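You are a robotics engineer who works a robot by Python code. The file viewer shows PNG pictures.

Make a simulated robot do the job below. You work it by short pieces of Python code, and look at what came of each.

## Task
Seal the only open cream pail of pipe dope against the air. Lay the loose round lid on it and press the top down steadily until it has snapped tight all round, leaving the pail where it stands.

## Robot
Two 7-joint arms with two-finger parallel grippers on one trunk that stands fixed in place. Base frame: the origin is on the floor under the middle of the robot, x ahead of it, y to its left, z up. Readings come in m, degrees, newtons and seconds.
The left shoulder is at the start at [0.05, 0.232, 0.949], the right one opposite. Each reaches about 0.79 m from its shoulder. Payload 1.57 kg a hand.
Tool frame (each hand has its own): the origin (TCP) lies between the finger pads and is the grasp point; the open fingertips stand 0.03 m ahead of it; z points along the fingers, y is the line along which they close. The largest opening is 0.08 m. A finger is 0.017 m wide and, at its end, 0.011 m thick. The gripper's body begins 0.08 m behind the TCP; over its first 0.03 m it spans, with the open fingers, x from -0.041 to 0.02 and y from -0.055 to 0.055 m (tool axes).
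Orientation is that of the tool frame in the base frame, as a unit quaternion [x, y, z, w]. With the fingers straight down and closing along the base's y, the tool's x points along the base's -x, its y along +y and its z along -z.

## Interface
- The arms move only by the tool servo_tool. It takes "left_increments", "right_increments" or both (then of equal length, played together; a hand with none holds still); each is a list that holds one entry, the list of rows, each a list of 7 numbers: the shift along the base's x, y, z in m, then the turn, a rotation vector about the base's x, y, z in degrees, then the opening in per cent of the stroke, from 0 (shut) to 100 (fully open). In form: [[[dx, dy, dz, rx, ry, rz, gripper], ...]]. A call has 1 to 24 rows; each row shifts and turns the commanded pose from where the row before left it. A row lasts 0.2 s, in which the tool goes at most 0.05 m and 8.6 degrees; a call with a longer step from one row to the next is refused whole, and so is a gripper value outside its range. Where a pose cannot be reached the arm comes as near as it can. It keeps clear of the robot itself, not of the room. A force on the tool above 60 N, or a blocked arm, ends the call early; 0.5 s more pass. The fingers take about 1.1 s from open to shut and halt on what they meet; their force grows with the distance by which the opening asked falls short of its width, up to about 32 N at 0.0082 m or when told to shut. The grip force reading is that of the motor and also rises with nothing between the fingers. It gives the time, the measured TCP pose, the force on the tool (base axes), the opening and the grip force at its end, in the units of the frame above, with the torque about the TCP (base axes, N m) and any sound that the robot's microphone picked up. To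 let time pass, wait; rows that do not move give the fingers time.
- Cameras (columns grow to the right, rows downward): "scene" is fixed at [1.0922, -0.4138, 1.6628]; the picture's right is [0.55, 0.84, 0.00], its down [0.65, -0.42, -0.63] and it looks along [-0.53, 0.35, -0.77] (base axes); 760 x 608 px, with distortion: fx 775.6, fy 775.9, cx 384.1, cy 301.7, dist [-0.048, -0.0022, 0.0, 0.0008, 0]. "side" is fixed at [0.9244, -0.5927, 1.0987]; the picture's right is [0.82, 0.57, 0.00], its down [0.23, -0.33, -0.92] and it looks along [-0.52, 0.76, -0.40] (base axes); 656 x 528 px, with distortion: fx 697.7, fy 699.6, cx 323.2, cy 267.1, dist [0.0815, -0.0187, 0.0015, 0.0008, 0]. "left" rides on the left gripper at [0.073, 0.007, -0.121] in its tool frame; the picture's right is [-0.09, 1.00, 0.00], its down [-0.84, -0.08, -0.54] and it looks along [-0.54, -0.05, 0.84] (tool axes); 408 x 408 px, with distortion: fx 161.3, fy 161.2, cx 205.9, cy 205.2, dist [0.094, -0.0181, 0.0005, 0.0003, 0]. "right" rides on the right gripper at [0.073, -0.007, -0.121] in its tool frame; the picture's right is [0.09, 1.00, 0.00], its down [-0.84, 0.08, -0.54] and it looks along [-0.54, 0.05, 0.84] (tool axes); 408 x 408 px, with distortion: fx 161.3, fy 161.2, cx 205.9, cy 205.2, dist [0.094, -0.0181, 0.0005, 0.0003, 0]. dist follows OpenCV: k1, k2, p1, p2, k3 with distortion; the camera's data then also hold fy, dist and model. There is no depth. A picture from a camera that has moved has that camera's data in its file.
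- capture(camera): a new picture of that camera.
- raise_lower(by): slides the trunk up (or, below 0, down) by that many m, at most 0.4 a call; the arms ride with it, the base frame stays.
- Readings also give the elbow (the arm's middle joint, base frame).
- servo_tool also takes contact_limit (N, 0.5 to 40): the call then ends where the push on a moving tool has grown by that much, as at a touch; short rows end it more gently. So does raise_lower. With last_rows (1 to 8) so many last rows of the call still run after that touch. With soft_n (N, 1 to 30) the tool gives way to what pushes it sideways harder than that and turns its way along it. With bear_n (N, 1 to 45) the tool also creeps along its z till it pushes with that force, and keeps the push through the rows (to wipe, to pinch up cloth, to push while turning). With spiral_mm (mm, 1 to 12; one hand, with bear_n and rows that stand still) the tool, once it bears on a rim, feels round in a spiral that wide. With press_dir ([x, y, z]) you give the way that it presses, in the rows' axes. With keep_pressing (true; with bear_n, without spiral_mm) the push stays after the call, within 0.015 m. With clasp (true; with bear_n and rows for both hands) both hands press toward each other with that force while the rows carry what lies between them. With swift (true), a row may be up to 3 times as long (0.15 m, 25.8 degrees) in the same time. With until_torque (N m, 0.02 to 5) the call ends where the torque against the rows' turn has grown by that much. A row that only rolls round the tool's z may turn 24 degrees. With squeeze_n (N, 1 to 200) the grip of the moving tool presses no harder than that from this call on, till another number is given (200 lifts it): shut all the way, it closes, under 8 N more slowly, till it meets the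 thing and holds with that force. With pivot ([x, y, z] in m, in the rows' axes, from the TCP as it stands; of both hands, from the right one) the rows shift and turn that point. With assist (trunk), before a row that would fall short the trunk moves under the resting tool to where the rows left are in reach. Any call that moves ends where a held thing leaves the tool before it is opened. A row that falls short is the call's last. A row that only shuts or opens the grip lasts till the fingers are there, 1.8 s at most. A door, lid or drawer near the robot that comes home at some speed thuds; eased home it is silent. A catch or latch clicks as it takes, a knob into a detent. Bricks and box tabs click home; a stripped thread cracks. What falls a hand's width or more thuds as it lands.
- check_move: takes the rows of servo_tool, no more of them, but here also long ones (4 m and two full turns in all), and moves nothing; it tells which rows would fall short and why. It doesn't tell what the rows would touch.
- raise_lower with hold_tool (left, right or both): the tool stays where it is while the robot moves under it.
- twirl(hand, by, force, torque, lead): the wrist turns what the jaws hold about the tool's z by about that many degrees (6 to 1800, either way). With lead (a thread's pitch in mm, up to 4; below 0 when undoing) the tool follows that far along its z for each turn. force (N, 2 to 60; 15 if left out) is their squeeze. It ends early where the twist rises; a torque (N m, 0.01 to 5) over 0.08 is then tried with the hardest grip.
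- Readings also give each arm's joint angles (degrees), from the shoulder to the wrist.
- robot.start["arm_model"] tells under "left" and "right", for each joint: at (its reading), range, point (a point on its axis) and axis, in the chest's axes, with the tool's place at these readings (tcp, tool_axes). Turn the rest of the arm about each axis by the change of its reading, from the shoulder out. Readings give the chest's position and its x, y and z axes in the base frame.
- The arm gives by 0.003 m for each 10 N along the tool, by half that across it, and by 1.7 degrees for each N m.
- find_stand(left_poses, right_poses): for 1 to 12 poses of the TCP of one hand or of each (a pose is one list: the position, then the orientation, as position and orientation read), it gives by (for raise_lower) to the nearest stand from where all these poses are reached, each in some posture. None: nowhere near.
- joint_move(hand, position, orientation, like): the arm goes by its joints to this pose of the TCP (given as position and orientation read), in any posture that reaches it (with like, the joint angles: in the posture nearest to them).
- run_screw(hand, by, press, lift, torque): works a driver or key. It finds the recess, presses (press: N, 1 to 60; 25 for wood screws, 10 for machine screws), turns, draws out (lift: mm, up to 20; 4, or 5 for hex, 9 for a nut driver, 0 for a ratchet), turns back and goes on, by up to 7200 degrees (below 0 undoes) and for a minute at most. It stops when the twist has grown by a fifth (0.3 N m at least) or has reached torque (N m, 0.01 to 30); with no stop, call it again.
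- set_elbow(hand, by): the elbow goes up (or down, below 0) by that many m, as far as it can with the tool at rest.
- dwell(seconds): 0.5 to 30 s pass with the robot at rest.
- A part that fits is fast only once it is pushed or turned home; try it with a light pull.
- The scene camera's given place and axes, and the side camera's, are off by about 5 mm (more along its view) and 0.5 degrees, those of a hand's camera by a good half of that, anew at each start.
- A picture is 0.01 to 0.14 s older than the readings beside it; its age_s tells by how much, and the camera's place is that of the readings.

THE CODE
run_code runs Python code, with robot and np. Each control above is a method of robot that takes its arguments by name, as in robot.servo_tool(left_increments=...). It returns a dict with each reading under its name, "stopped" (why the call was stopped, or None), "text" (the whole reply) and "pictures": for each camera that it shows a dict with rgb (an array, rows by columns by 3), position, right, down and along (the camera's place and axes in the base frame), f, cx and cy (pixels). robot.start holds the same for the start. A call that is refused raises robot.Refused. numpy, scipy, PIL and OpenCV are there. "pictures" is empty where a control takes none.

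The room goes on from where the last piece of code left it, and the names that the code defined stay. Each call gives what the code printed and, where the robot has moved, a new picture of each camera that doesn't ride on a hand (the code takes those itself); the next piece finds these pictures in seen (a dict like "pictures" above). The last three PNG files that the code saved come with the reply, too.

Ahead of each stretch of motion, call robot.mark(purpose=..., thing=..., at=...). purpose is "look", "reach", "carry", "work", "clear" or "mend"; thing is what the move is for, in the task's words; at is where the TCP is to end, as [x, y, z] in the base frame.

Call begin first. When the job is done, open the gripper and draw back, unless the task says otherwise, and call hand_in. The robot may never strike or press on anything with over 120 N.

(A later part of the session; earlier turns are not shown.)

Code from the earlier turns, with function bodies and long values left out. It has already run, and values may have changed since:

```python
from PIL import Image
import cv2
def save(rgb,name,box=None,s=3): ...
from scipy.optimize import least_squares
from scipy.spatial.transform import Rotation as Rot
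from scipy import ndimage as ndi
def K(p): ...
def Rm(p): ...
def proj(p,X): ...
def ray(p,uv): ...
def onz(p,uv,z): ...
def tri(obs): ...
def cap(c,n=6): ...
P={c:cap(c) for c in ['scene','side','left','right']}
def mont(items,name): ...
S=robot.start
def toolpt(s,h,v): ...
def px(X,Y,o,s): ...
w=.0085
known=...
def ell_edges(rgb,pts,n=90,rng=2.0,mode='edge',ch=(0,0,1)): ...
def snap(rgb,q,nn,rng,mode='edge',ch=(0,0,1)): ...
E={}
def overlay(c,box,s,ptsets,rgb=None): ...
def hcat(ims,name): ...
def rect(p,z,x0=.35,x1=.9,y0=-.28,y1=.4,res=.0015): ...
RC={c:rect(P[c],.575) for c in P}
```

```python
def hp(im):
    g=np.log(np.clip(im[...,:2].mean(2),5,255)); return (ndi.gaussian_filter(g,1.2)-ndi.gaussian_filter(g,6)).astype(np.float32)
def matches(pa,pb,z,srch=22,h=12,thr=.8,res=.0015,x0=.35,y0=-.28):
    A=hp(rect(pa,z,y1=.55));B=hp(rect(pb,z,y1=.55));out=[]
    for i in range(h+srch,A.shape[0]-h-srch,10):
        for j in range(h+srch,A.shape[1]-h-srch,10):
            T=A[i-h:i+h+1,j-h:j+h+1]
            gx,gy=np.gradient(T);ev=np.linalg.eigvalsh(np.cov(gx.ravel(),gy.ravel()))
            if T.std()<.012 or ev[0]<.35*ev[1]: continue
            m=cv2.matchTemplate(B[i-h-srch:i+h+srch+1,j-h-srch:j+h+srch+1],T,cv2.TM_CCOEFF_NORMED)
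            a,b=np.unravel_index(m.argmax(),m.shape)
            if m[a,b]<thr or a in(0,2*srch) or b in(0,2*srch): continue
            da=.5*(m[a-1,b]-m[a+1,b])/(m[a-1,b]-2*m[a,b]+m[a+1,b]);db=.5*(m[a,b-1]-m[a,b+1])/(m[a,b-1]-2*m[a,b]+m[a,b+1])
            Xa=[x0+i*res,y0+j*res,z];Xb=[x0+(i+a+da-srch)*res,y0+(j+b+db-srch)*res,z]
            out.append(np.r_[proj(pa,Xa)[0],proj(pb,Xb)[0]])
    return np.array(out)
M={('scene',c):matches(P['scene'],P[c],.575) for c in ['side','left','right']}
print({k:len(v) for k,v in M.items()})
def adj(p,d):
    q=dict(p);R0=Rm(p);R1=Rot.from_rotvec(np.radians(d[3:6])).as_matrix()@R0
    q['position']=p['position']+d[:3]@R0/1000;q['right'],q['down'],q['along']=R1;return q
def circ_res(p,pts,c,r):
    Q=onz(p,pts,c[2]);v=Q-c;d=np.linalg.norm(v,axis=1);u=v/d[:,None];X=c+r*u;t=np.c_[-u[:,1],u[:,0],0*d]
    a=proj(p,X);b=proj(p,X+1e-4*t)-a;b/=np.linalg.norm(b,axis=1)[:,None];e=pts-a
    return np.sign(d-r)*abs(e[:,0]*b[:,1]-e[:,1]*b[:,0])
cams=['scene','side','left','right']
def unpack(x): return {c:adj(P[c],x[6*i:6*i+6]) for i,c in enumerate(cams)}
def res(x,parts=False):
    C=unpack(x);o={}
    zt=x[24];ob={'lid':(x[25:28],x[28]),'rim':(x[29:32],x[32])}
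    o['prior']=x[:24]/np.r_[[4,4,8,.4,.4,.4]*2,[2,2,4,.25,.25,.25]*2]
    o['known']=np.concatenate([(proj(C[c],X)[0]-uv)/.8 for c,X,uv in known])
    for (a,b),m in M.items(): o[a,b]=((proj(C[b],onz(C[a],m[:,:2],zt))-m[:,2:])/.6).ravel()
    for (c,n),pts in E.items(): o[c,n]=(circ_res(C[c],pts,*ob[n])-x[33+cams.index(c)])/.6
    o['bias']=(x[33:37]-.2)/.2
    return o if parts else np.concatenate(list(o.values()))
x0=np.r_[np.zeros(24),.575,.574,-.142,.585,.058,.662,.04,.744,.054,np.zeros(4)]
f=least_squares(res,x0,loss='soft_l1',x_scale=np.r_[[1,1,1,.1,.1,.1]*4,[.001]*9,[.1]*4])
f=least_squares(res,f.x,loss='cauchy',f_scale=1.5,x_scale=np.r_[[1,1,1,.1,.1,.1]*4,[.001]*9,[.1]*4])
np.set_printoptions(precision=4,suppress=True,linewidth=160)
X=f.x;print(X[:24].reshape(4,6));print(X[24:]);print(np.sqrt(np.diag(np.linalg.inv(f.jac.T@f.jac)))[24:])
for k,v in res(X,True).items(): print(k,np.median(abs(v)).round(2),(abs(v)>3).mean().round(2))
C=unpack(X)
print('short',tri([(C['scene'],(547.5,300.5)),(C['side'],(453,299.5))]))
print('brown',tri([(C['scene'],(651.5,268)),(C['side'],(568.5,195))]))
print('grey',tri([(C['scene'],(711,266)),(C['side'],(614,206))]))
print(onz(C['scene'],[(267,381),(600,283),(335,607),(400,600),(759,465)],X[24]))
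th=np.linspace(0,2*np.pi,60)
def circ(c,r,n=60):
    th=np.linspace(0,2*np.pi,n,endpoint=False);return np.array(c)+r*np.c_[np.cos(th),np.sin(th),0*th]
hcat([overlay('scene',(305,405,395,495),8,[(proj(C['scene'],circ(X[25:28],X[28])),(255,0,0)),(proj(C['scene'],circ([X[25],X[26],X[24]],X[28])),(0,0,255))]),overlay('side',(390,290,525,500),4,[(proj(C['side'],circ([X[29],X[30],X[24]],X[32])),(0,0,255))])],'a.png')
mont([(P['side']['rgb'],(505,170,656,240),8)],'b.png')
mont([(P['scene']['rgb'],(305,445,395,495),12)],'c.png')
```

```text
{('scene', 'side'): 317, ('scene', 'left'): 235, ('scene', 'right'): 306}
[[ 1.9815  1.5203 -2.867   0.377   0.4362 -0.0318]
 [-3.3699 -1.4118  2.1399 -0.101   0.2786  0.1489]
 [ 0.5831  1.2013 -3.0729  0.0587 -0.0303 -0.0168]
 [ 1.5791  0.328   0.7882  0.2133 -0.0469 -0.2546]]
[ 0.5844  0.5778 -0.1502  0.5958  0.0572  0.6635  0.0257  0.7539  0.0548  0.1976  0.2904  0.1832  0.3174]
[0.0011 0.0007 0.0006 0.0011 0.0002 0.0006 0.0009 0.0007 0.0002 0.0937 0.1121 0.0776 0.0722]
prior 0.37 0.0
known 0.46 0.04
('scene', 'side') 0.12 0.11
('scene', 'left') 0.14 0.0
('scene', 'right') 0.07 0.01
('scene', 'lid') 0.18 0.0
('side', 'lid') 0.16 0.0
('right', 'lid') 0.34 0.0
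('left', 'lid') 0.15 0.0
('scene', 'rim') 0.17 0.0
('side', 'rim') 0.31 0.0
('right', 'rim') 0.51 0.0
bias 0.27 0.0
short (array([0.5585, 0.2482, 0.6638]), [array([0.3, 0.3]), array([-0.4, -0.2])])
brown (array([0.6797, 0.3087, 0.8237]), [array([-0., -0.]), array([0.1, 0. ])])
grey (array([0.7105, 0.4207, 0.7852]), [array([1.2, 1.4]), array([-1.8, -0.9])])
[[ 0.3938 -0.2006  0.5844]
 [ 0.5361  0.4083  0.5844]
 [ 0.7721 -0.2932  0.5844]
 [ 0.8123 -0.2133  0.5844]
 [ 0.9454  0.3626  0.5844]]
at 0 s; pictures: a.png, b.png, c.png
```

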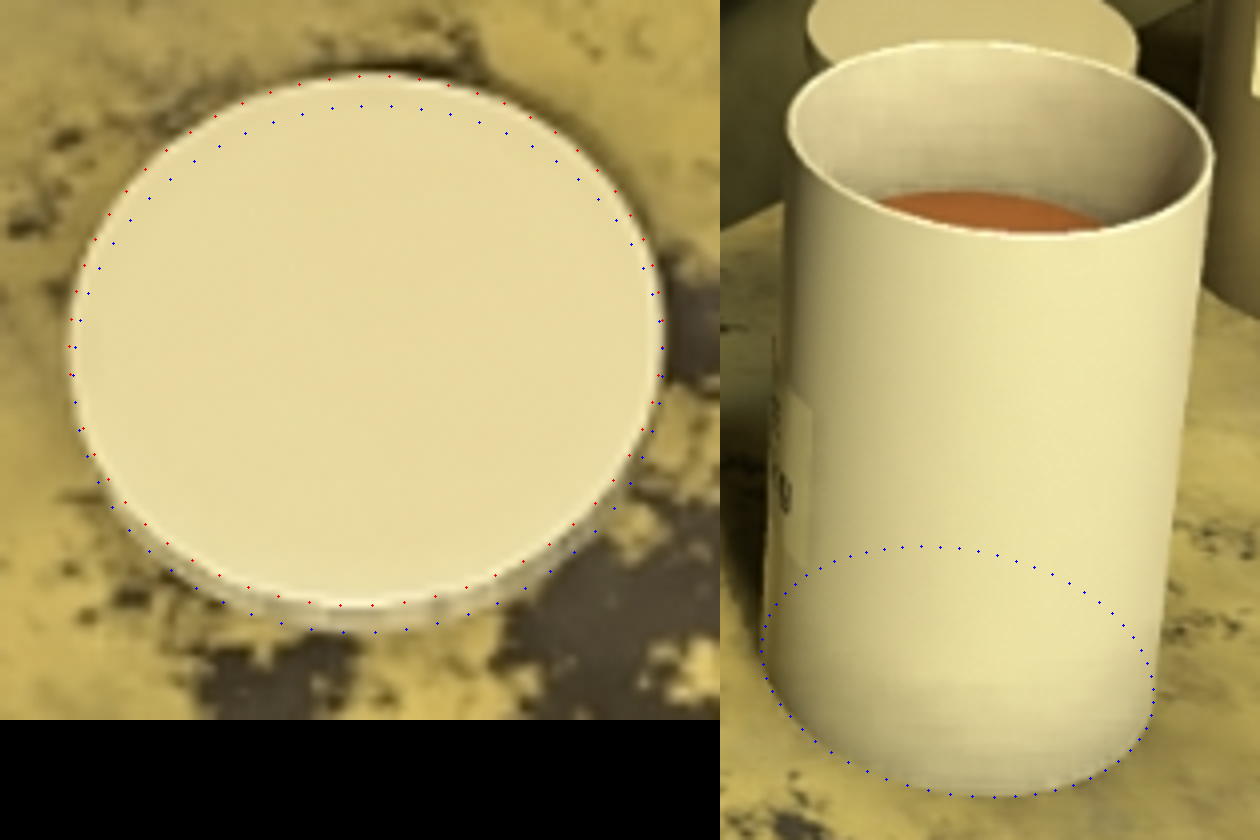

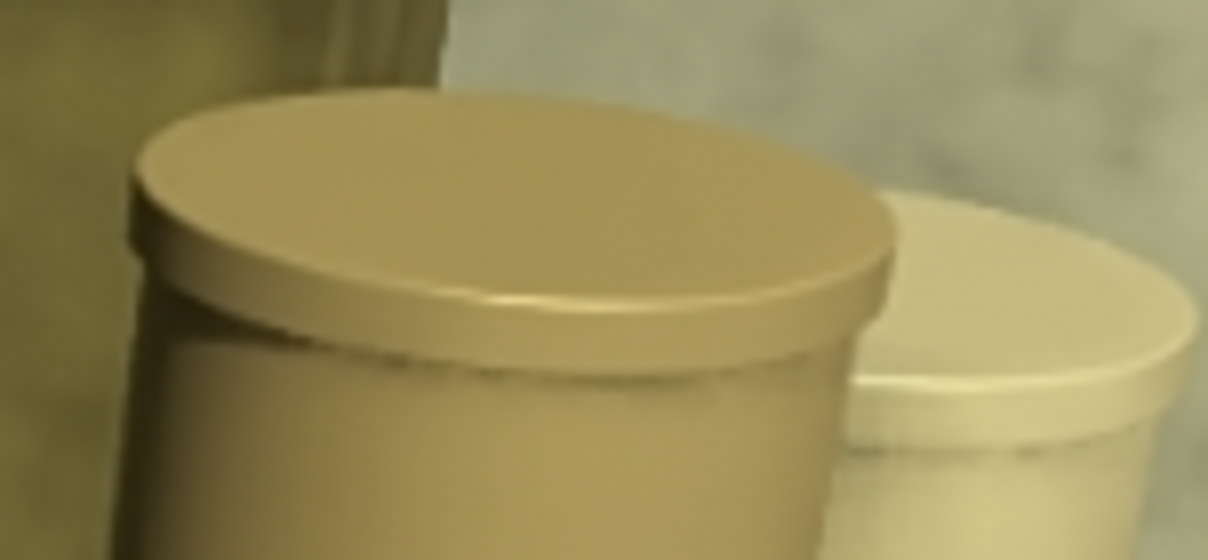

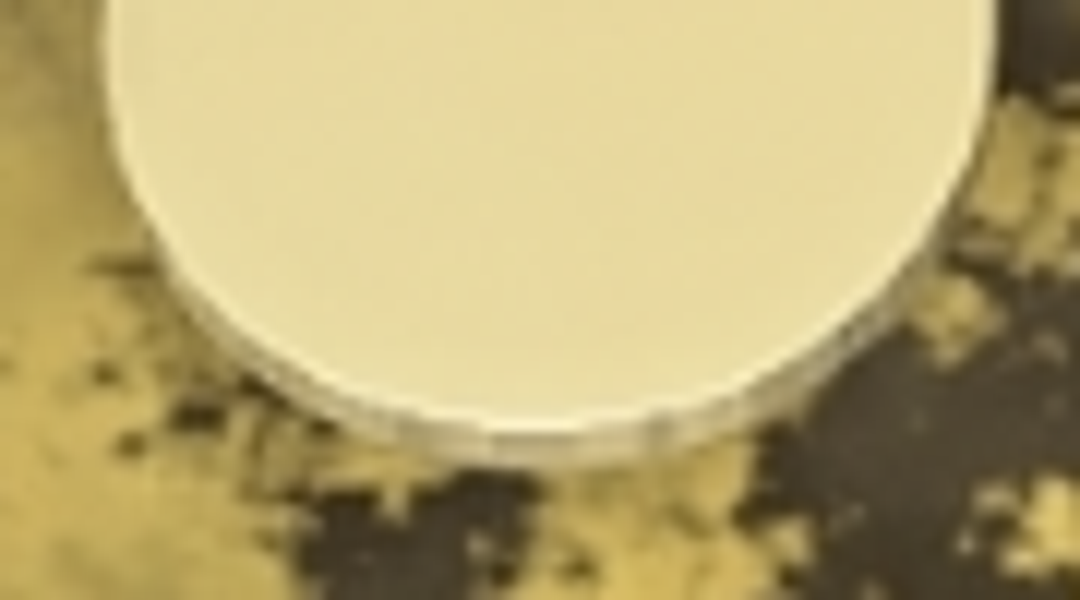

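```python
zt=X[24]; LID=X[25:28].copy(); RL=.0574; PAIL=X[29:32].copy(); RP=X[32]
def az(a): a=np.radians(a); return np.array([np.cos(a),np.sin(a),0])
R0=Rot.from_quat([0,1,0,0]); Z=np.array([0,0,1.])
AL=120; AN=103
RLft=Rot.from_euler('z',AL,degrees=True)*Rot.from_euler('y',19,degrees=True)*R0
RRgt=Rot.from_euler('z',AN-90,degrees=True)*Rot.from_euler('x',3,degrees=True)*Rot.from_euler('y',-30,degrees=True)*R0
print(RLft.as_matrix().T,RRgt.as_matrix().T,sep='\n')
def lowest(R,op): return min(R.apply([sx*.0085,sy*(op/2+.011),.03])[2] for sx in(1,-1) for sy in(1,-1))
def grasp(c,zb,clr=.0017):
    c=np.array([c[0],c[1],0])
    pl=c+az(AL)*np.sqrt(RL**2-.04**2)-RLft.apply([.0085,0,.03]); pl[2]=zb+clr-lowest(RLft,.08)
    pr=c-az(AN)*RL-RRgt.apply([.002,.011,.0265]); pr[2]=zb+clr-lowest(RRgt,0)
    return pl,pr
pl,pr=grasp(LID,zt); print(pl,pr,np.degrees(np.arctan2(*(pl-pr)[[1,0]])), (pr+RRgt.apply([.002,.011,.0265]))[2]-zt,(pl+RLft.apply([.0085,0,.03]))[2]-zt)
ql,qr=grasp(PAIL,PAIL[2]+.02)
def pose(s,h): return np.array(s[h+'_position']),Rot.from_quat(s[h+'_orientation'])
def rows_from(p0,R0_,poses):
    rows=[]
    for p,R,g in poses:
        rows.append([float(v) for v in np.r_[p-p0,np.degrees((R*R0_.inv()).as_rotvec()),g]]); p0,R0_=p,R
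    return rows
hl=pl+az(AL)*.008+Z*.04; hr=pr-az(AN)*.012+Z*.04
Lp=[(hl,RLft,100),(pl,RLft,100),(pl+Z*.17,RLft,100),(ql,RLft,100),(ql-Z*.03,RLft,100)]
Rp=[(hr,RRgt,0),(pr,RRgt,0),(pr+Z*.17,RRgt,0),(qr,RRgt,0),(qr-Z*.03,RRgt,0)]
r=robot.check_move(left_increments=[rows_from(*pose(S,'left'),Lp)],right_increments=[rows_from(*pose(S,'right'),Rp)]); print(r['text'])
print(robot.find_stand(left_poses=[list(map(float,np.r_[p,R.as_quat()])) for p,R,g in Lp],right_poses=[list(map(float,np.r_[p,R.as_quat()])) for p,R,g in Rp])['text'])
```

```text
[[ 0.4728 -0.8188  0.3256]
 [-0.866  -0.5     0.    ]
 [ 0.1628 -0.282  -0.9455]]
[[-0.8497 -0.1693 -0.4993]
 [-0.2246  0.973   0.0523]
 [ 0.477   0.1566 -0.8648]]
[ 0.5484 -0.0991  0.6172] [ 0.5823 -0.2207  0.6169] 105.60022641355353 0.009123871936531303 0.007234658625771662
every row is in reach
by: None
at 0 s; pictures: scene, side
```

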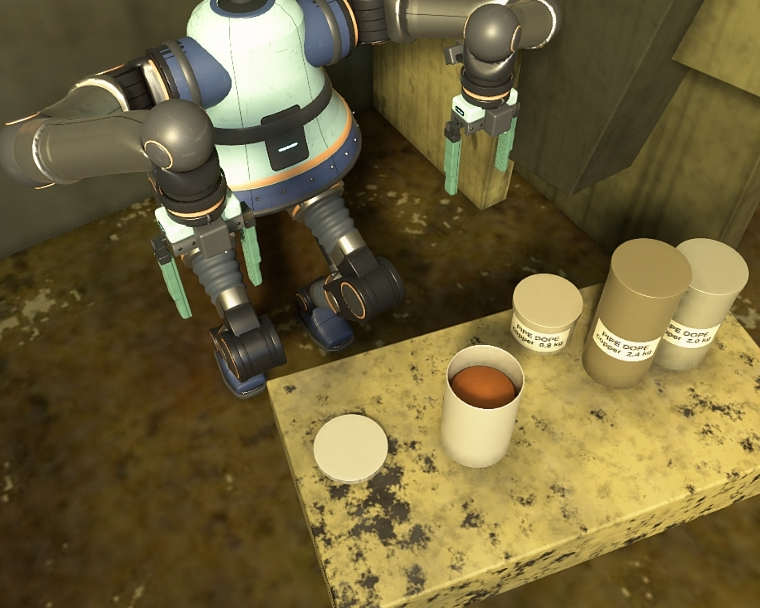

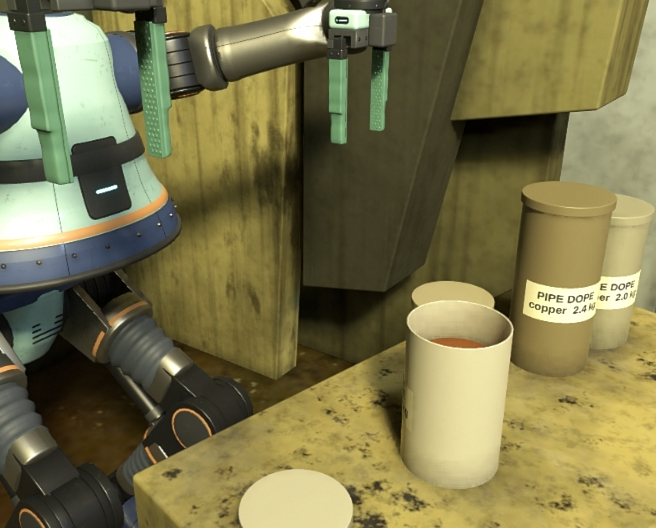

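```python
for h,PP in(('left',Lp),('right',Rp)):
    sh=np.array([.05,.2321*(1 if h=='left' else -1),.9488])
    for p,R,g in PP:
        print(h,p,round(np.linalg.norm(p-R.apply([0,0,.21])-sh),4),robot.find_stand(**{h+'_poses':[list(map(float,np.r_[p,R.as_quat()]))]})['text'])
for dx in(.01,.02,.03):
    d=np.array([dx,0,0])
    r=robot.check_move(left_increments=[rows_from(*pose(S,'left'),[(p+d,R,g) for p,R,g in Lp])],right_increments=[rows_from(*pose(S,'right'),[(p+d,R,g) for p,R,g in Rp])]); print(dx,r['text'])
for dn in(.005,.01,.02):
    r=robot.check_move(left_increments=[rows_from(*pose(S,'left'),Lp)],right_increments=[rows_from(*pose(S,'right'),[(p+az(AN)*dn,R,g) for p,R,g in Rp])]); print('closer',dn,r['text'])
def box(x,y,z,n=4): return np.array(np.meshgrid(np.linspace(*x,n),np.linspace(*y,n),np.linspace(*z,n))).reshape(3,-1).T
def handpts(op): return np.vstack([box((-.0085,.0085),(op/2,op/2+.015),(-.08,.03)),box((-.0085,.0085),(-op/2-.015,-op/2),(-.08,.03)),box((-.041,.025),(-.06,.06),(-.125,-.08)),box((-.045,.045),(-.045,.045),(-.25,-.125)),box((.04,.1),(-.03,.03),(-.16,-.105))])
OBST=[(PAIL[:2],.055,PAIL[2]),((.5585,.2482),.06,.664),((.6797,.3087),.06,.824)]
def clear(p,R,op,extra=None):
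    Q=p+R.apply(handpts(op))
    if extra is not None: Q=np.vstack([Q,extra])
    return min(np.hypot(np.maximum(np.linalg.norm(Q[:,:2]-c,axis=1)-r,0),np.maximum(Q[:,2]-z,0)).min() for c,r,z in OBST)
def ease(n,a=.25):
    t=(np.arange(n)+.5)/n; v=np.minimum(1,np.minimum(t,1-t)/a); v=np.sin(v*np.pi/2); return np.cumsum(v)/v.sum()
def bez(ps,s):
    t=np.linspace(0,1,400)[:,None]; q=[np.array(p)[None]+0*t for p in ps]
    while len(q)>1: q=[a*(1-t)+b*t for a,b in zip(q,q[1:])]
    q=q[0]; L=np.r_[0,np.cumsum(np.linalg.norm(np.diff(q,axis=0),axis=1))]
    return np.array([np.interp(s*L[-1],L,q[:,i]) for i in range(3)]).T
def path(ps,Ra,Rb,ga,gb,n):
    s=ease(n); rv=(Rb*Ra.inv()).as_rotvec()
    return [(p,Rot.from_rotvec(rv*k)*Ra,float(np.clip(ga+(gb-ga)*min(1,k*1.6),0,100))) for p,k in zip(bez(ps,s),s)]
a,Ra=pose(S,'left');b,Rb=pose(S,'right')
PL=path([a,hl+np.array([-.02,.02,.1]),hl],Ra,RLft,100,100,19); PR=path([b,hr+Z*.1,hr],Rb,RRgt,100,0,19)
print([round(clear(p,R,.08),3) for p,R,g in PL])
rl=rows_from(a,Ra,PL);rr=rows_from(b,Rb,PR)
print(np.linalg.norm(np.array(rl)[:,3:6],axis=1).max(),robot.check_move(left_increments=[rl],right_increments=[rr])['text'])
```

```text
left [ 0.5444 -0.0922  0.6572] 0.5392 by: -0.1
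left [ 0.5484 -0.0991  0.6172] 0.5542 by: -0.1
left [ 0.5484 -0.0991  0.7872] 0.5393 by: 0.0
left [0.634  0.0768 0.8067] 0.561 by: None
left [0.634  0.0768 0.7767] 0.5588 by: None
right [ 0.585  -0.2323  0.6569] 0.4498 by: 0.0
right [ 0.5823 -0.2207  0.6169] 0.458 by: 0.0
right [ 0.5823 -0.2207  0.7869] 0.4331 by: 0.0
right [ 0.6679 -0.0447  0.8064] 0.5417 by: 0.0
right [ 0.6679 -0.0447  0.7764] 0.5404 by: 0.0
0.01 every row is in reach
0.02 every row is in reach
0.03 left hand would fall short: row 4, 5 (row 4: the arm is stretched; short by 0.03 m and 0.0 degrees; no clear posture reaches the last pose from here; it does with the tool turned by [-4.0, -14.0, 3.0] degrees about the base axes; with assist the robot looks for a place from which the rows are in reach)
closer 0.005 every row is in reach
closer 0.01 every row is in reach
closer 0.02 every row is in reach
[np.float64(0.196), np.float64(0.198), np.float64(0.186), np.float64(0.167), np.float64(0.146), np.float64(0.127), np.float64(0.108), np.float64(0.092), np.float64(0.077), np.float64(0.065), np.float64(0.058), np.float64(0.057), np.float64(0.053), np.float64(0.053), np.float64(0.043), np.float64(0.042), np.float64(0.045), np.float64(0.047), np.float64(0.047)]
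7.754436308615867 every row is in reach
at 0 s; pictures: scene, side
```

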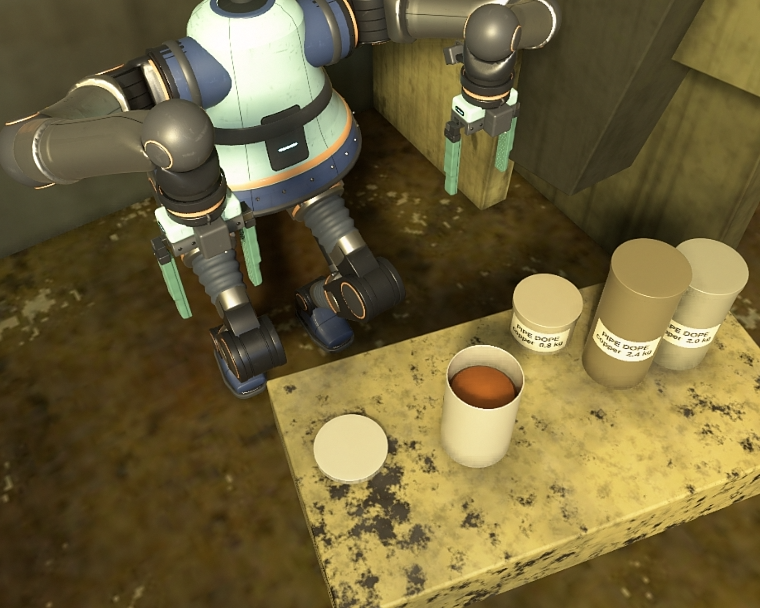

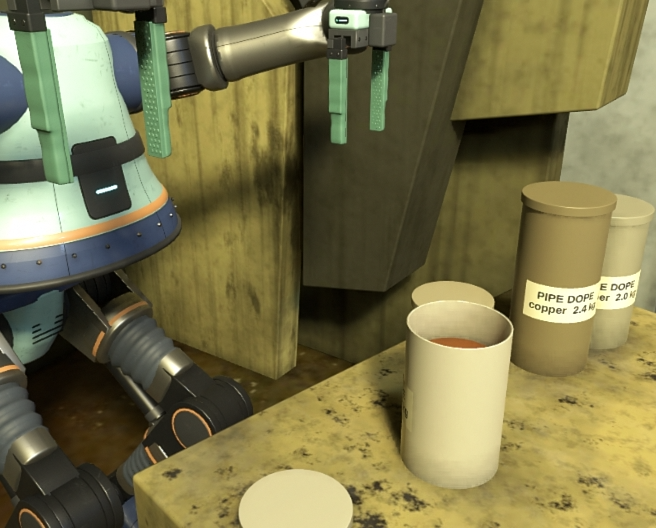

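```python
AL=124; AN=106
RLft=Rot.from_euler('z',AL,degrees=True)*Rot.from_euler('y',18,degrees=True)*R0
RRgt=Rot.from_euler('z',AN-90,degrees=True)*Rot.from_euler('x',3,degrees=True)*Rot.from_euler('y',-29,degrees=True)*R0
def grasp(c,zb,clr=.0017):
    c=np.array([c[0],c[1],0])
    pl=c+az(AL)*np.sqrt(RL**2-.04**2)-RLft.apply([.0085,0,.03]); pl[2]=zb+clr-lowest(RLft,.08)
    pr=c-az(AN)*RL-RRgt.apply([.0035,.011,.027]); pr[2]=zb+clr-lowest(RRgt,0)
    return pl,pr
pl,pr=grasp(LID,zt); ql,qr=grasp(PAIL,PAIL[2]+.02)
print(pl,pr,np.degrees(np.arctan2(*(pl-pr)[[1,0]])))
hl=pl+az(AL)*.008+Z*.022; hr=pr-az(AN)*.012+Z*.022
Lp=[(hl,RLft,100),(pl,RLft,100),(pl+Z*.17,RLft,100),(ql,RLft,100),(ql-Z*.03,RLft,100)]
Rp=[(hr,RRgt,0),(pr,RRgt,0),(pr+Z*.17,RRgt,0),(qr,RRgt,0),(qr-Z*.03,RRgt,0)]
t1=robot.check_move(left_increments=[rows_from(*pose(S,'left'),Lp)],right_increments=[rows_from(*pose(S,'right'),Rp)])['text']
PL=path([a,hl+np.array([-.025,.015,.1]),hl],Ra,RLft,100,100,19); PR=path([b,hr+Z*.1,hr],Rb,RRgt,100,0,19)
rl=rows_from(a,Ra,PL);rr=rows_from(b,Rb,PR)
t2=robot.check_move(left_increments=[rl],right_increments=[rr])['text']
cl=min(clear(p,R,.08) for p,R,g in PL); print(t1,t2,cl)
if 'every row' in t1 and 'every row' in t2 and cl>.03:
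    robot.mark(purpose='reach',thing='loose round lid',at=[float(v) for v in pr])
    s1=robot.servo_tool(left_increments=[rl],right_increments=[rr]); print(s1['text']); print(hl,hr,RLft.as_quat(),RRgt.as_quat())
    P1={c:cap(c,4) for c in cams}
    mont([(P1['left']['rgb'],(0,0,408,408),2),(P1['right']['rgb'],(0,0,408,408),2)],'a.png')
    mont([(P1['scene']['rgb'],(270,350,430,510),5),(P1['side']['rgb'],(190,368,390,528),4)],'b.png')
```

```text
[ 0.5451 -0.1017  0.6173] [ 0.5874 -0.22    0.617 ] 109.67653644333558
every row is in reach every row is in reach 0.04781547616504499
t: 4.3
left_position: [0.5412, -0.0967, 0.6394]
left_orientation: [0.872, -0.463, 0.138, 0.074]
left_wrist_force: [0.7, -0.4, -0.4]
left_wrist_torque: [-0.01, 0.03, 0.01]
left_opening: 0.0802
left_grasp_force: 0.0
left_joint angles: [81.6, -6.3, -100.5, 50.1, -90.8, 59.5, 1.4]
left_elbow: [0.3362, 0.1795, 0.906]
right_position: [0.5892, -0.2313, 0.6389]
right_orientation: [-0.126, 0.96, 0.061, 0.245]
right_wrist_force: [-0.9, -0.5, -0.1]
right_wrist_torque: [0.04, 0.01, 0.04]
right_opening: 0.0001
right_grasp_force: 25.2
right_joint angles: [82.3, 44.3, -102.8, 82.3, -105.8, 44.0, -148.7]
right_elbow: [0.2743, -0.4239, 0.9114]
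left joints allow a turn about the tool's z of: [170.0, -170.0]
right joints allow a turn about the tool's z of: [330.0, -20.0]
trunk travel left (down, up): [-0.117, 0.326]
chest position: [0.0001, 0.0, 0.949]
chest axes: [[1.0, 0.0, 0.0], [0.0, 1.0, 0.0], [0.0, 0.0, 1.0]]
[ 0.5406 -0.0951  0.6393] [ 0.5907 -0.2315  0.639 ] [-0.8721  0.4637 -0.1381 -0.0734] [-0.1282  0.9593  0.0599  0.2443]
at 4 s; pictures: scene, side, a.png, b.png
```

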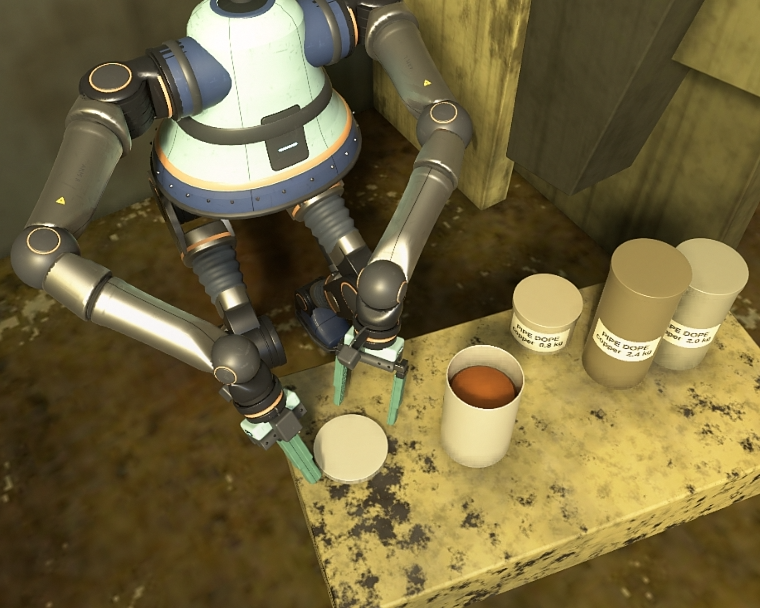

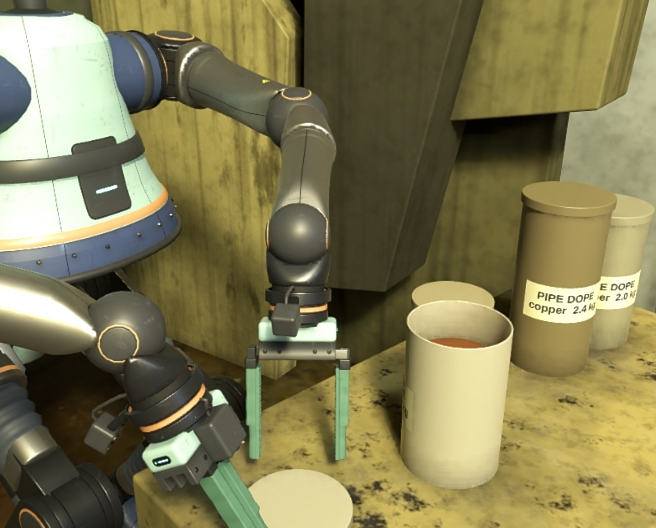

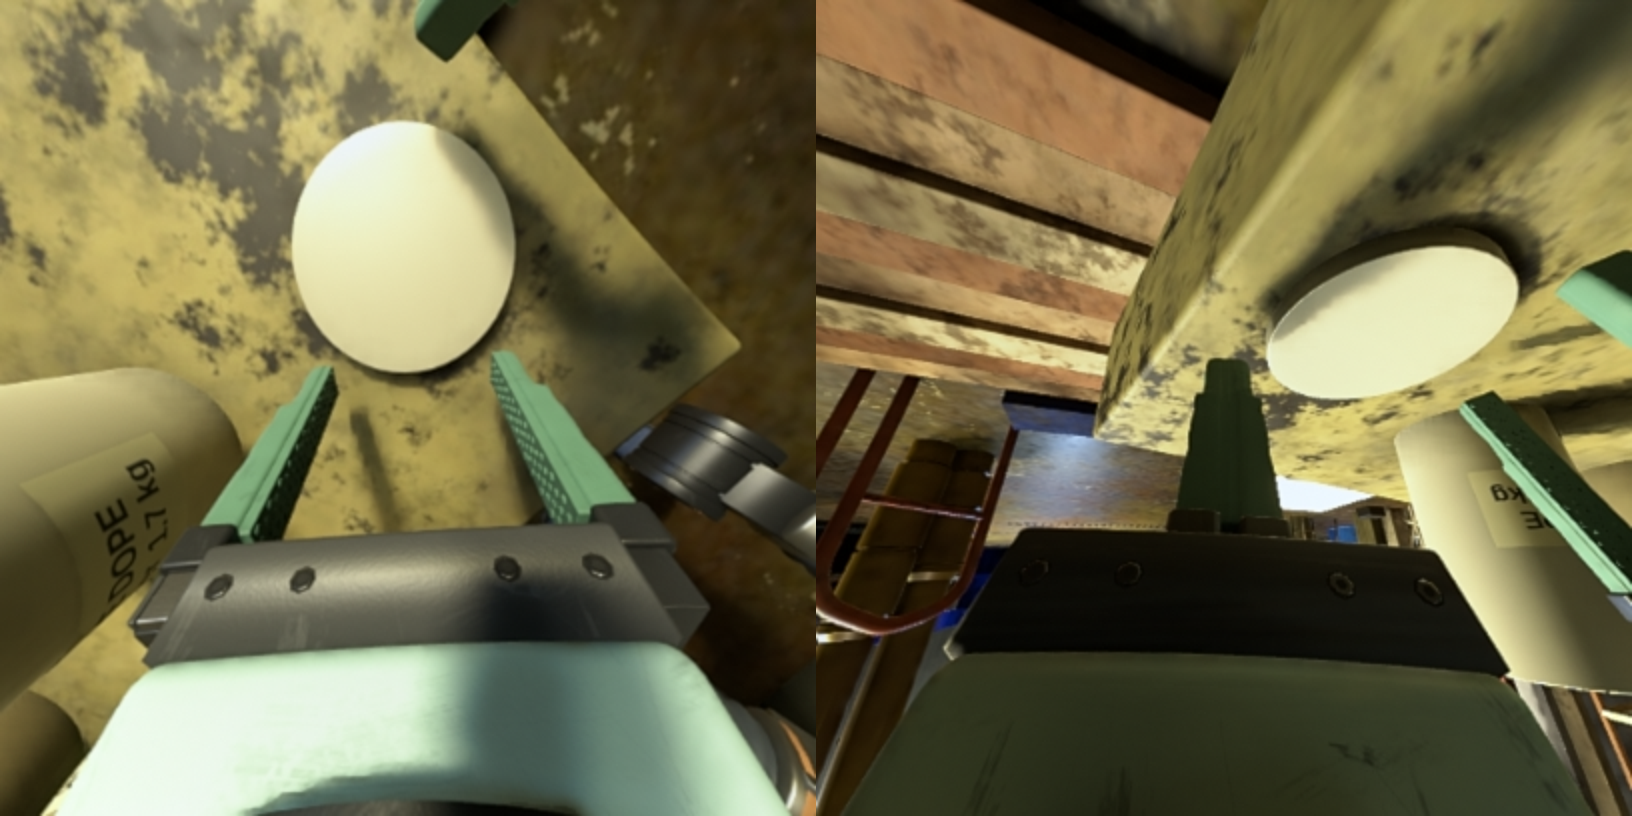

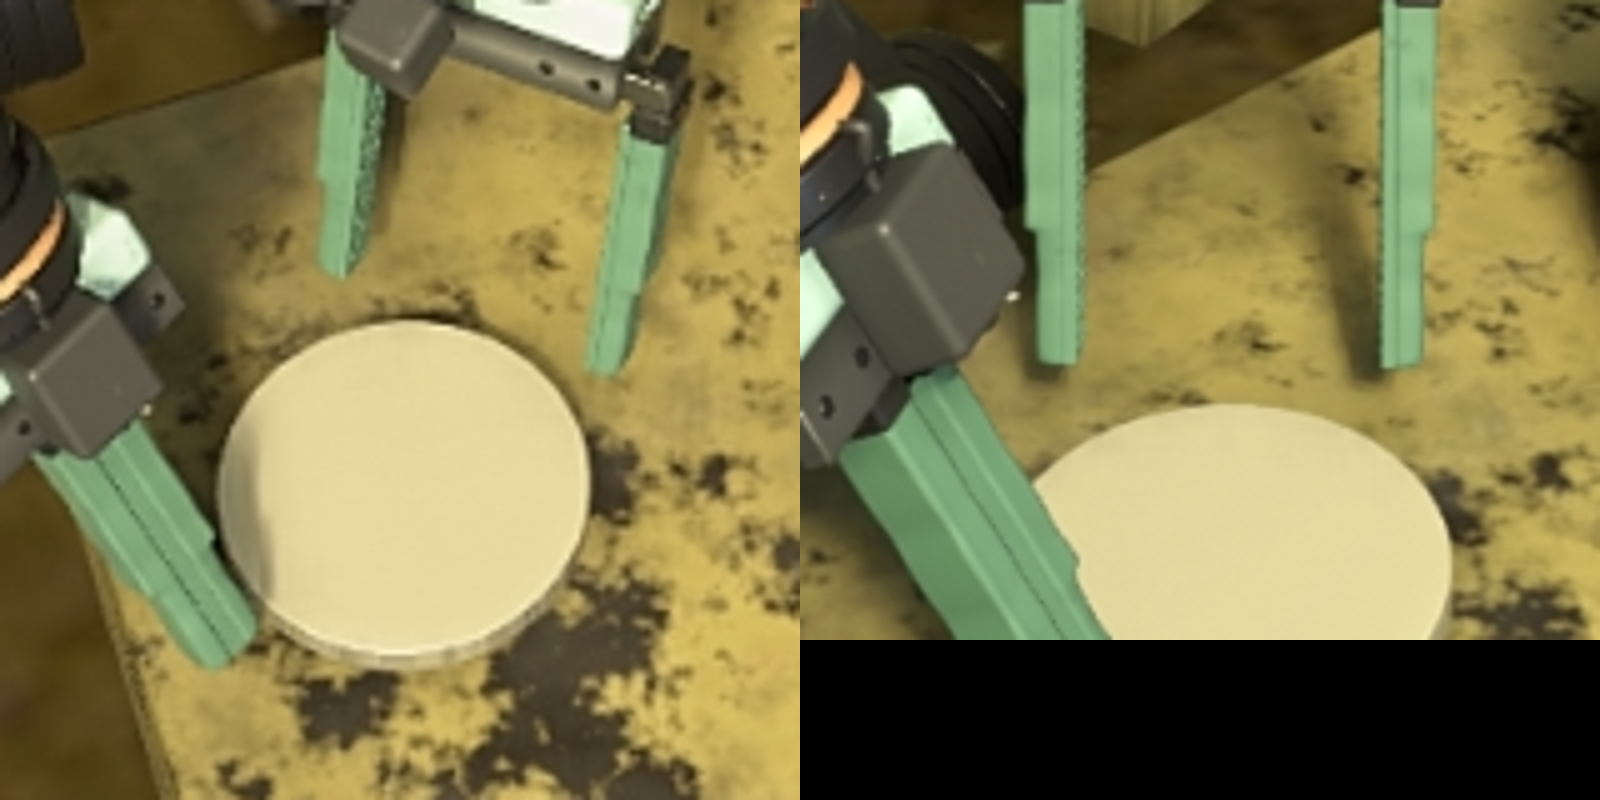

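```python
def circ_edges(p,c,r,n=120,rng=3,mode='edge',ch=(0,0,1),arcs=None):
    th=np.linspace(0,360,n,endpoint=False)
    if arcs: th=np.array([t for t in th if any((t-a0)%360<=(a1-a0) for a0,a1 in arcs)])
    U=np.array([az(t) for t in th]); q=proj(p,c+r*U); t=proj(p,c+r*np.array([az(k+.1) for k in th]))-q; t/=np.linalg.norm(t,axis=1)[:,None]
    nn=np.c_[t[:,1],-t[:,0]]; o=proj(p,c+1.01*r*U)-q; nn*=np.sign((nn*o).sum(1))[:,None]
    return snap(p['rgb'],q,nn,rng,mode,ch)
V={c:(P[c],c) for c in cams}
V['left1']=(P1['left'],'left');V['right1']=(P1['right'],'right')
def mount(p,c): return adj(p,X[6*cams.index(c):6*cams.index(c)+6])
for v in('left1','right1'):
    q=mount(*V[v]); E[v,'lid']=circ_edges(q,LID,RL); M['scene',v]=matches(C['scene'],q,zt,srch=6); print(v,len(E[v,'lid']),len(M['scene',v]))
M['scene','side']=matches(C['scene'],C['side'],zt,srch=4)
known1=[('side',toolpt(s1,'left',[w,.04,.03]),px(1077-800,364,(190,368),4)),('side',toolpt(s1,'left',[w,-.04,.03]),px(1383-800,369,(190,368),4)),
('scene',toolpt(s1,'left',[w,.04,.03]),px(346,279,(270,350),5)),('scene',toolpt(s1,'left',[w,-.04,.03]),px(585,370,(270,350),5))]
for c,Xk,uv in known1: print(c,proj(C[c],Xk)[0]-uv)
known+=known1
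def fit():
    hv=[v for v in V if V[v][1] in('left','right')]
    def unpack(x):
        return {v:adj(p,x[6*cams.index(c):6*cams.index(c)+6]+(x[37+6*hv.index(v):43+6*hv.index(v)] if v in hv else 0)) for v,(p,c) in V.items()}
    def res(x,parts=False):
        C=unpack(x);o={}
        zt=x[24];ob={'lid':(x[25:28],x[28]),'rim':(x[29:32],x[32])}
        o['prior']=x[:24]/np.r_[[4,4,8,.4,.4,.4]*2,[2,2,4,.25,.25,.25]*2]
        o['p2']=x[37:]/np.array([.4,.4,.4,.1,.1,.1]*len(hv))
        o['known']=np.concatenate([(proj(C[c],X)[0]-uv)/.7 for c,X,uv in known])
        for (a,b),m in M.items(): o[a,b]=((proj(C[b],onz(C[a],m[:,:2],zt))-m[:,2:])/.8).ravel()
        for (c,n),pts in E.items(): o[c,n]=(circ_res(C[c],pts,*ob[n])-x[33+cams.index(V[c][1])])/.7
        o['bias']=(x[33:37]-.2)/.2
        return o if parts else np.concatenate(list(o.values()))
    f=least_squares(res,np.r_[X[:37],np.zeros(6*len(hv))],loss='cauchy',f_scale=1.5,x_scale=np.r_[[1,1,1,.1,.1,.1]*4,[.001]*9,[.1]*4,[1,1,1,.1,.1,.1]*len(hv)])
    x=f.x;print(x[:24].reshape(4,6));print(x[24:37]);print(np.sqrt(np.diag(np.linalg.inv(f.jac.T@f.jac)))[24:33]);print(x[37:].reshape(-1,6))
    for k,v in res(x,True).items(): print(k,np.median(abs(v)).round(2),(abs(v)>3).mean().round(2))
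    return x,unpack(x)
X,C=fit()
hcat([overlay('right',(190,100,408,230),6,[(proj(C['right1'],circ(X[25:28],X[28])),(255,0,0)),(proj(C['right1'],circ([X[25],X[26],X[24]],X[28])),(0,255,255)),(proj(C['right1'],[toolpt(s1,'right',[a_,b_,.03]) for a_ in(w,-w) for b_ in(.011,-.011)]+[toolpt(s1,'left',[a_,b_,.03]) for a_ in(w,-w) for b_ in(.04,-.04,.051,-.051)]),(255,0,255))],P1['right']['rgb'])],'a.png')
hcat([overlay('left',(130,0,290,210),5,[(proj(C['left1'],circ(X[25:28],X[28])),(255,0,0)),(proj(C['left1'],[toolpt(s1,'right',[a_,b_,.03]) for a_ in(w,-w) for b_ in(.011,-.011)]+[toolpt(s1,'left',[a_,b_,.03]) for a_ in(w,-w) for b_ in(.04,-.04,.051,-.051)]),(255,0,255))],P1['left']['rgb'])],'b.png')
```

```text
left1 120 88
right1 109 99
side [0.937  2.6679]
side [-0.518   2.1483]
scene [0.327  1.6805]
scene [-0.6599  0.9061]
[[ 3.3868  1.2686 -5.6918  0.4108  0.5027 -0.0191]
 [-2.6155 -1.1965 -0.061  -0.0757  0.3289  0.1555]
 [ 0.8737 -0.098  -3.0977  0.1069  0.0246  0.02  ]
 [ 0.7542  0.1009  0.2581  0.2454 -0.0452 -0.1879]]
[ 0.5832  0.578  -0.1505  0.5945  0.0575  0.664   0.026   0.7531  0.0551  0.1267  0.2176  0.1668  0.2623]
[0.0006 0.0005 0.0004 0.0006 0.0001 0.0004 0.0005 0.0005 0.    ]
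[[ 0.0839  0.1109 -0.0932  0.0358 -0.058  -0.0015]
 [ 0.1779  0.0139  0.08   -0.0003  0.0015 -0.0351]
 [-0.051  -0.117   0.0677 -0.0182  0.0641  0.0046]
 [-2.6188 -0.0091 -0.0864  0.028  -0.0086  0.0104]]
prior 0.38 0.0
p2 0.2 0.04
known 0.66 0.03
('scene', 'side') 0.06 0.0
('scene', 'left') 0.11 0.0
('scene', 'right') 0.06 0.01
('scene', 'left1') 0.25 0.03
('scene', 'right1') 0.12 0.0
('scene', 'lid') 0.15 0.0
('side', 'lid') 0.16 0.0
('right', 'lid') 0.26 0.0
('left', 'lid') 0.14 0.0
('scene', 'rim') 0.14 0.0
('side', 'rim') 0.29 0.0
('right', 'rim') 0.46 0.0
('left1', 'lid') 0.13 0.0
('right1', 'lid') 0.18 0.02
bias 0.24 0.0
at 4 s; pictures: a.png, b.png
```

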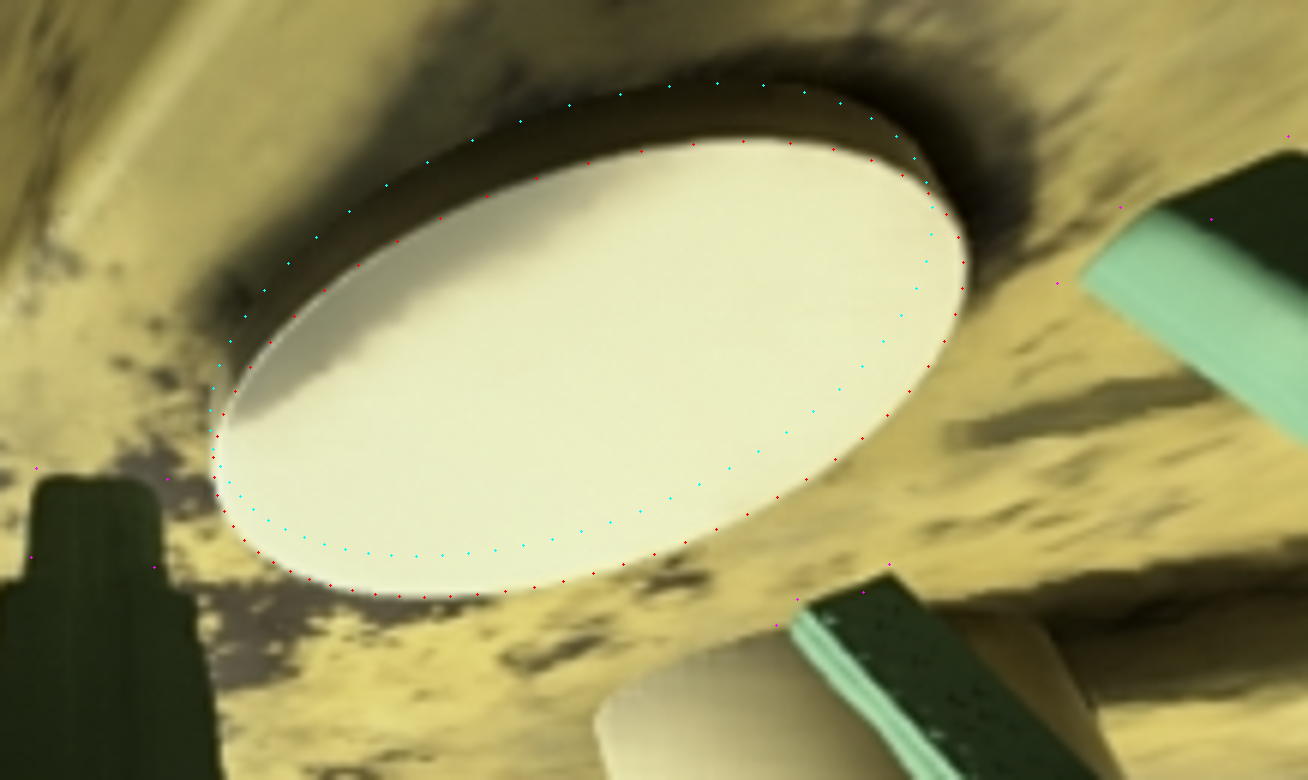

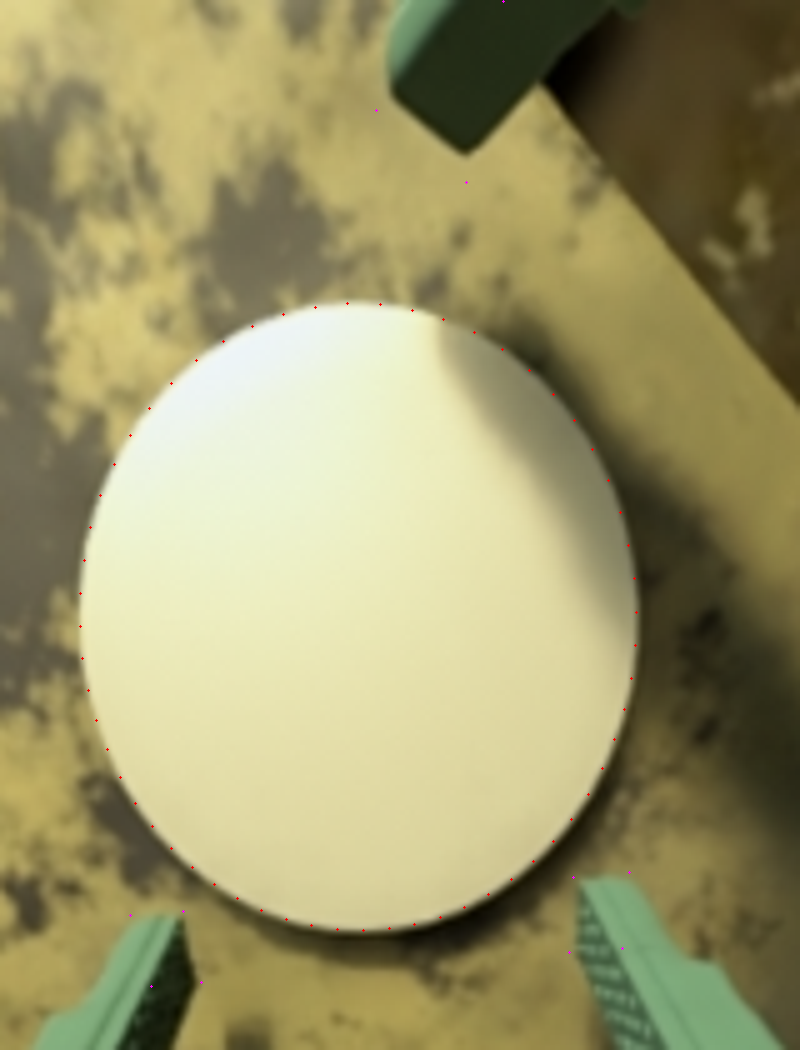

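```python
# (view, state key, hand, sx, y, pixel)
ST={'left':S,'right':S,'left1':s1,'right1':s1}
KN=[]
spec=[('right',-1,-.04),('right',-1,.04),('right',1,.04),('left',-1,-.04),('left',1,.04),('left',-1,.04),('left',-1,-.04),('left',-1,.04),('left',1,.04),('right',-1,-.04),('right',-1,.04),('right',1,.04),('left1',1,.04),('left1',1,-.04),('left1',1,.04),('left1',1,-.04)]
for (c,_,uv),(k,sx,y) in zip(known,spec): KN.append((c,k,sx,y,uv))
KN+=[('left1','left1',1,-.04,px(181,915,(130,0),5)),('left1','left1',-1,-.04,px(197,985,(130,0),5)),('left1','left1',1,.04,px(579,880,(130,0),5)),('left1','left1',-1,.04,px(575,955,(130,0),5)),
('right1','left1',1,-.04,px(808,606,(190,100),6)),('right1','left1',-1,-.04,px(890,571,(190,100),6)),('right1','left1',1,.04,px(1080,283,(190,100),6)),
('right','right',1,.04,px(330,566,(180,70),5)),('right','right',-1,.04,px(315,630,(180,70),5)),('right1','right1',1,0,px(97,477,(190,100),6))]
def rob(r,k=1.5): return np.sign(r)*k*np.sqrt(np.log1p((r/k)**2))
def fit():
    hv=[v for v in V if V[v][1] in('left','right')]; N=39
    def dpose(x,v): d=x[N+6*hv.index(v):N+6+6*hv.index(v)]; return d[:3]/1000,Rot.from_rotvec(np.radians(d[3:]))
    def unpack(x):
        o={}
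        for v,(p,c) in V.items():
            q=adj(p,x[6*cams.index(c):6*cams.index(c)+6])
            if v in hv:
                t,R=dpose(x,v); p0=np.array(ST[v][c+'_position']); q['position']=p0+t+R.apply(q['position']-p0); q['right'],q['down'],q['along']=R.apply(Rm(q))
            o[v]=q
        return o
    def res(x,parts=False):
        C=unpack(x);o={}
        zt=x[24];ob={'lid':(x[25:28],x[28]),'rim':(x[29:32],x[32])}
        o['prior']=x[:24]/np.r_[[4,4,8,.4,.4,.4]*2,[2,2,4,.25,.25,.25]*2]
        o['p2']=x[N:]/np.array([.6,.6,.6,.15,.15,.15]*len(hv)); kk=[]
        for c,k,sx,y,uv in KN:
            t,R=dpose(x,k);p0,Rt=pose(ST[k],V[k][1]); kk.append((proj(C[c],p0+t+(R*Rt).apply([sx*x[38],y,x[37]]))[0]-uv)/.6)
        o['known']=rob(np.concatenate(kk),2.5)
        for (a,b),m in M.items(): o[a,b]=rob(((proj(C[b],onz(C[a],m[:,:2],zt))-m[:,2:])/.8).ravel(),1)
        for (c,n),pts in E.items(): o[c,n]=rob((circ_res(C[c],pts,*ob[n])-x[33+cams.index(V[c][1])])/.8,1)
        o['bias']=(x[33:37]-.2)/.2
        return o if parts else np.concatenate(list(o.values()))
    f=least_squares(res,np.r_[X[:37],.029,.0085,np.zeros(6*len(hv))],x_scale=np.r_[[1,1,1,.1,.1,.1]*4,[.001]*9,[.1]*4,.001,.001,[1,1,1,.1,.1,.1]*len(hv)])
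    x=f.x;print(x[:24].reshape(4,6));print(x[24:N]);print(np.sqrt(np.diag(np.linalg.inv(f.jac.T@f.jac)))[24:N]);print(x[N:].reshape(-1,6))
    print(res(x,True)['known'].round(1))
    return x,unpack(x)
X,C=fit()
def fk(s,h):
    m=S['arm_model'][h];T=np.eye(4)
    for a0,a1,p,ax in zip(m['at'],s[h+'_joint angles'],m['point'],m['axis']):
        R=Rot.from_rotvec(np.radians(a1-a0)*np.array(ax)/np.linalg.norm(ax)).as_matrix();A=np.eye(4);A[:3,:3]=R;A[:3,3]=p-R@p;T=T@A
    return (T@np.r_[m['tcp'],1])[:3]+s['chest position']
print(fk(s1,'left'),fk(s1,'right'))
```

```text
[[ 3.5436  0.6801 -4.0826  0.4102  0.5141 -0.0034]
 [-2.3484 -1.8761  1.0363 -0.0859  0.3584  0.1587]
 [ 0.4806 -0.4421 -3.0383  0.1385  0.0075  0.0609]
 [-0.7186  1.1486  0.2954  0.1981 -0.1468 -0.1696]]
[ 0.5844  0.5778 -0.1502  0.5956  0.0574  0.6636  0.0259  0.7541  0.0549  0.134   0.2388  0.1605  0.2142  0.0289  0.0077]
[0.0012 0.0005 0.0001 0.0012 0.0001 0.0005 0.0005 0.0012 0.0002 0.0819 0.0949 0.0797 0.069  0.0012 0.0002]
[[ 0.0272 -0.1276 -0.0793  0.0566 -0.0918  0.0362]
 [ 0.1127  0.6441 -0.8089  0.0919  0.0554 -0.0578]
 [-0.3611  0.2417  0.8556  0.0019 -0.0716 -0.0434]
 [ 0.2126 -0.798  -0.0126  0.0078 -0.1066 -0.0431]]
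[ 1.7 -0.  -0.  -0.  -1.5 -1.2 -0.4 -0.5  0.1 -0.5  0.4 -0.3  0.8 -1.6 -0.1 -0.3  0.1 -0.   1.3 -1.3 -0.4  0.   0.5  0.2  1.5  0.7 -1.1 -0.2  1.1  0.5 -0.7
 -0.8  0.9  0.9  1.  -0.9 -1.4  1.3 -1.1 -0.9 -0.3 -1.1  0.1 -0.3 -1.  -0.1 -0.2 -0.2 -0.6  0.4 -0.9 -0.2]
[ 0.5405 -0.0959  0.6404] [ 0.5891 -0.2322  0.6388]
at 4 s; pictures: none, as the robot has not moved
```

```python
zt=X[24]; LID=X[25:28].copy(); PAIL=X[29:32].copy(); RP=X[32]
pl,pr=grasp(LID,zt-.0011,clr=.0015)
cl_=np.array([.5407,-.0962,.6401]); cr_=np.array([.5893,-.2319,.6389])
push=-az(AL)*.002
gl=pl+push; gr=pr+push-az(AN)*.0008
PL=path([cl_,np.r_[cl_[:2],gl[2]],np.r_[cl_[:2],gl[2]],gl],RLft,RLft,100,100,8); PR=path([cr_,np.r_[cr_[:2],gr[2]],gr],RRgt,RRgt,0,0,8)
robot.mark(purpose='reach',thing='loose round lid',at=[float(v) for v in gr])
s2=robot.servo_tool(left_increments=[rows_from(cl_,RLft,PL)],right_increments=[rows_from(cr_,RRgt,PR)],contact_limit=4); print(s2['text'],gl,gr)
P2={c:cap(c,3) for c in cams}
mont([(P2['left']['rgb'],(104,20,308,224),4),(P2['right']['rgb'],(184,70,408,274),4)],'a.png')
mont([(P2['scene']['rgb'],(270,350,430,510),5),(P2['side']['rgb'],(190,368,390,528),4)],'b.png')
```

```text
t: 6.4
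left_position: [0.5448, -0.102, 0.6152]
left_orientation: [0.873, -0.464, 0.135, 0.072]
left_wrist_force: [-0.5, 0.7, -0.4]
left_wrist_torque: [0.03, 0.05, -0.01]
left_opening: 0.0802
left_grasp_force: 0.0
left_joint angles: [78.2, -10.2, -100.8, 42.2, -90.7, 57.9, -2.8]
left_elbow: [0.3306, 0.161, 0.8869]
right_position: [0.5894, -0.2231, 0.6164]
right_orientation: [-0.125, 0.959, 0.06, 0.245]
right_wrist_force: [0.5, -0.2, 1.0]
right_wrist_torque: [-0.03, 0.0, -0.03]
right_opening: 0.0001
right_grasp_force: 25.0
right_joint angles: [81.1, 41.7, -105.4, 80.2, -107.3, 40.8, -146.3]
right_elbow: [0.2792, -0.4146, 0.9071]
left joints allow a turn about the tool's z of: [170.0, -170.0]
right joints allow a turn about the tool's z of: [360.0, -30.0]
trunk travel left (down, up): [-0.117, 0.326]
chest position: [0.0001, 0.0, 0.9486]
chest axes: [[1.0, 0.0, 0.0], [0.0, 1.0, 0.0], [0.0, 0.0, 1.0]] [ 0.5462 -0.1034  0.6159] [ 0.5887 -0.2224  0.6157]
at 6 s; pictures: scene, side, a.png, b.png
```

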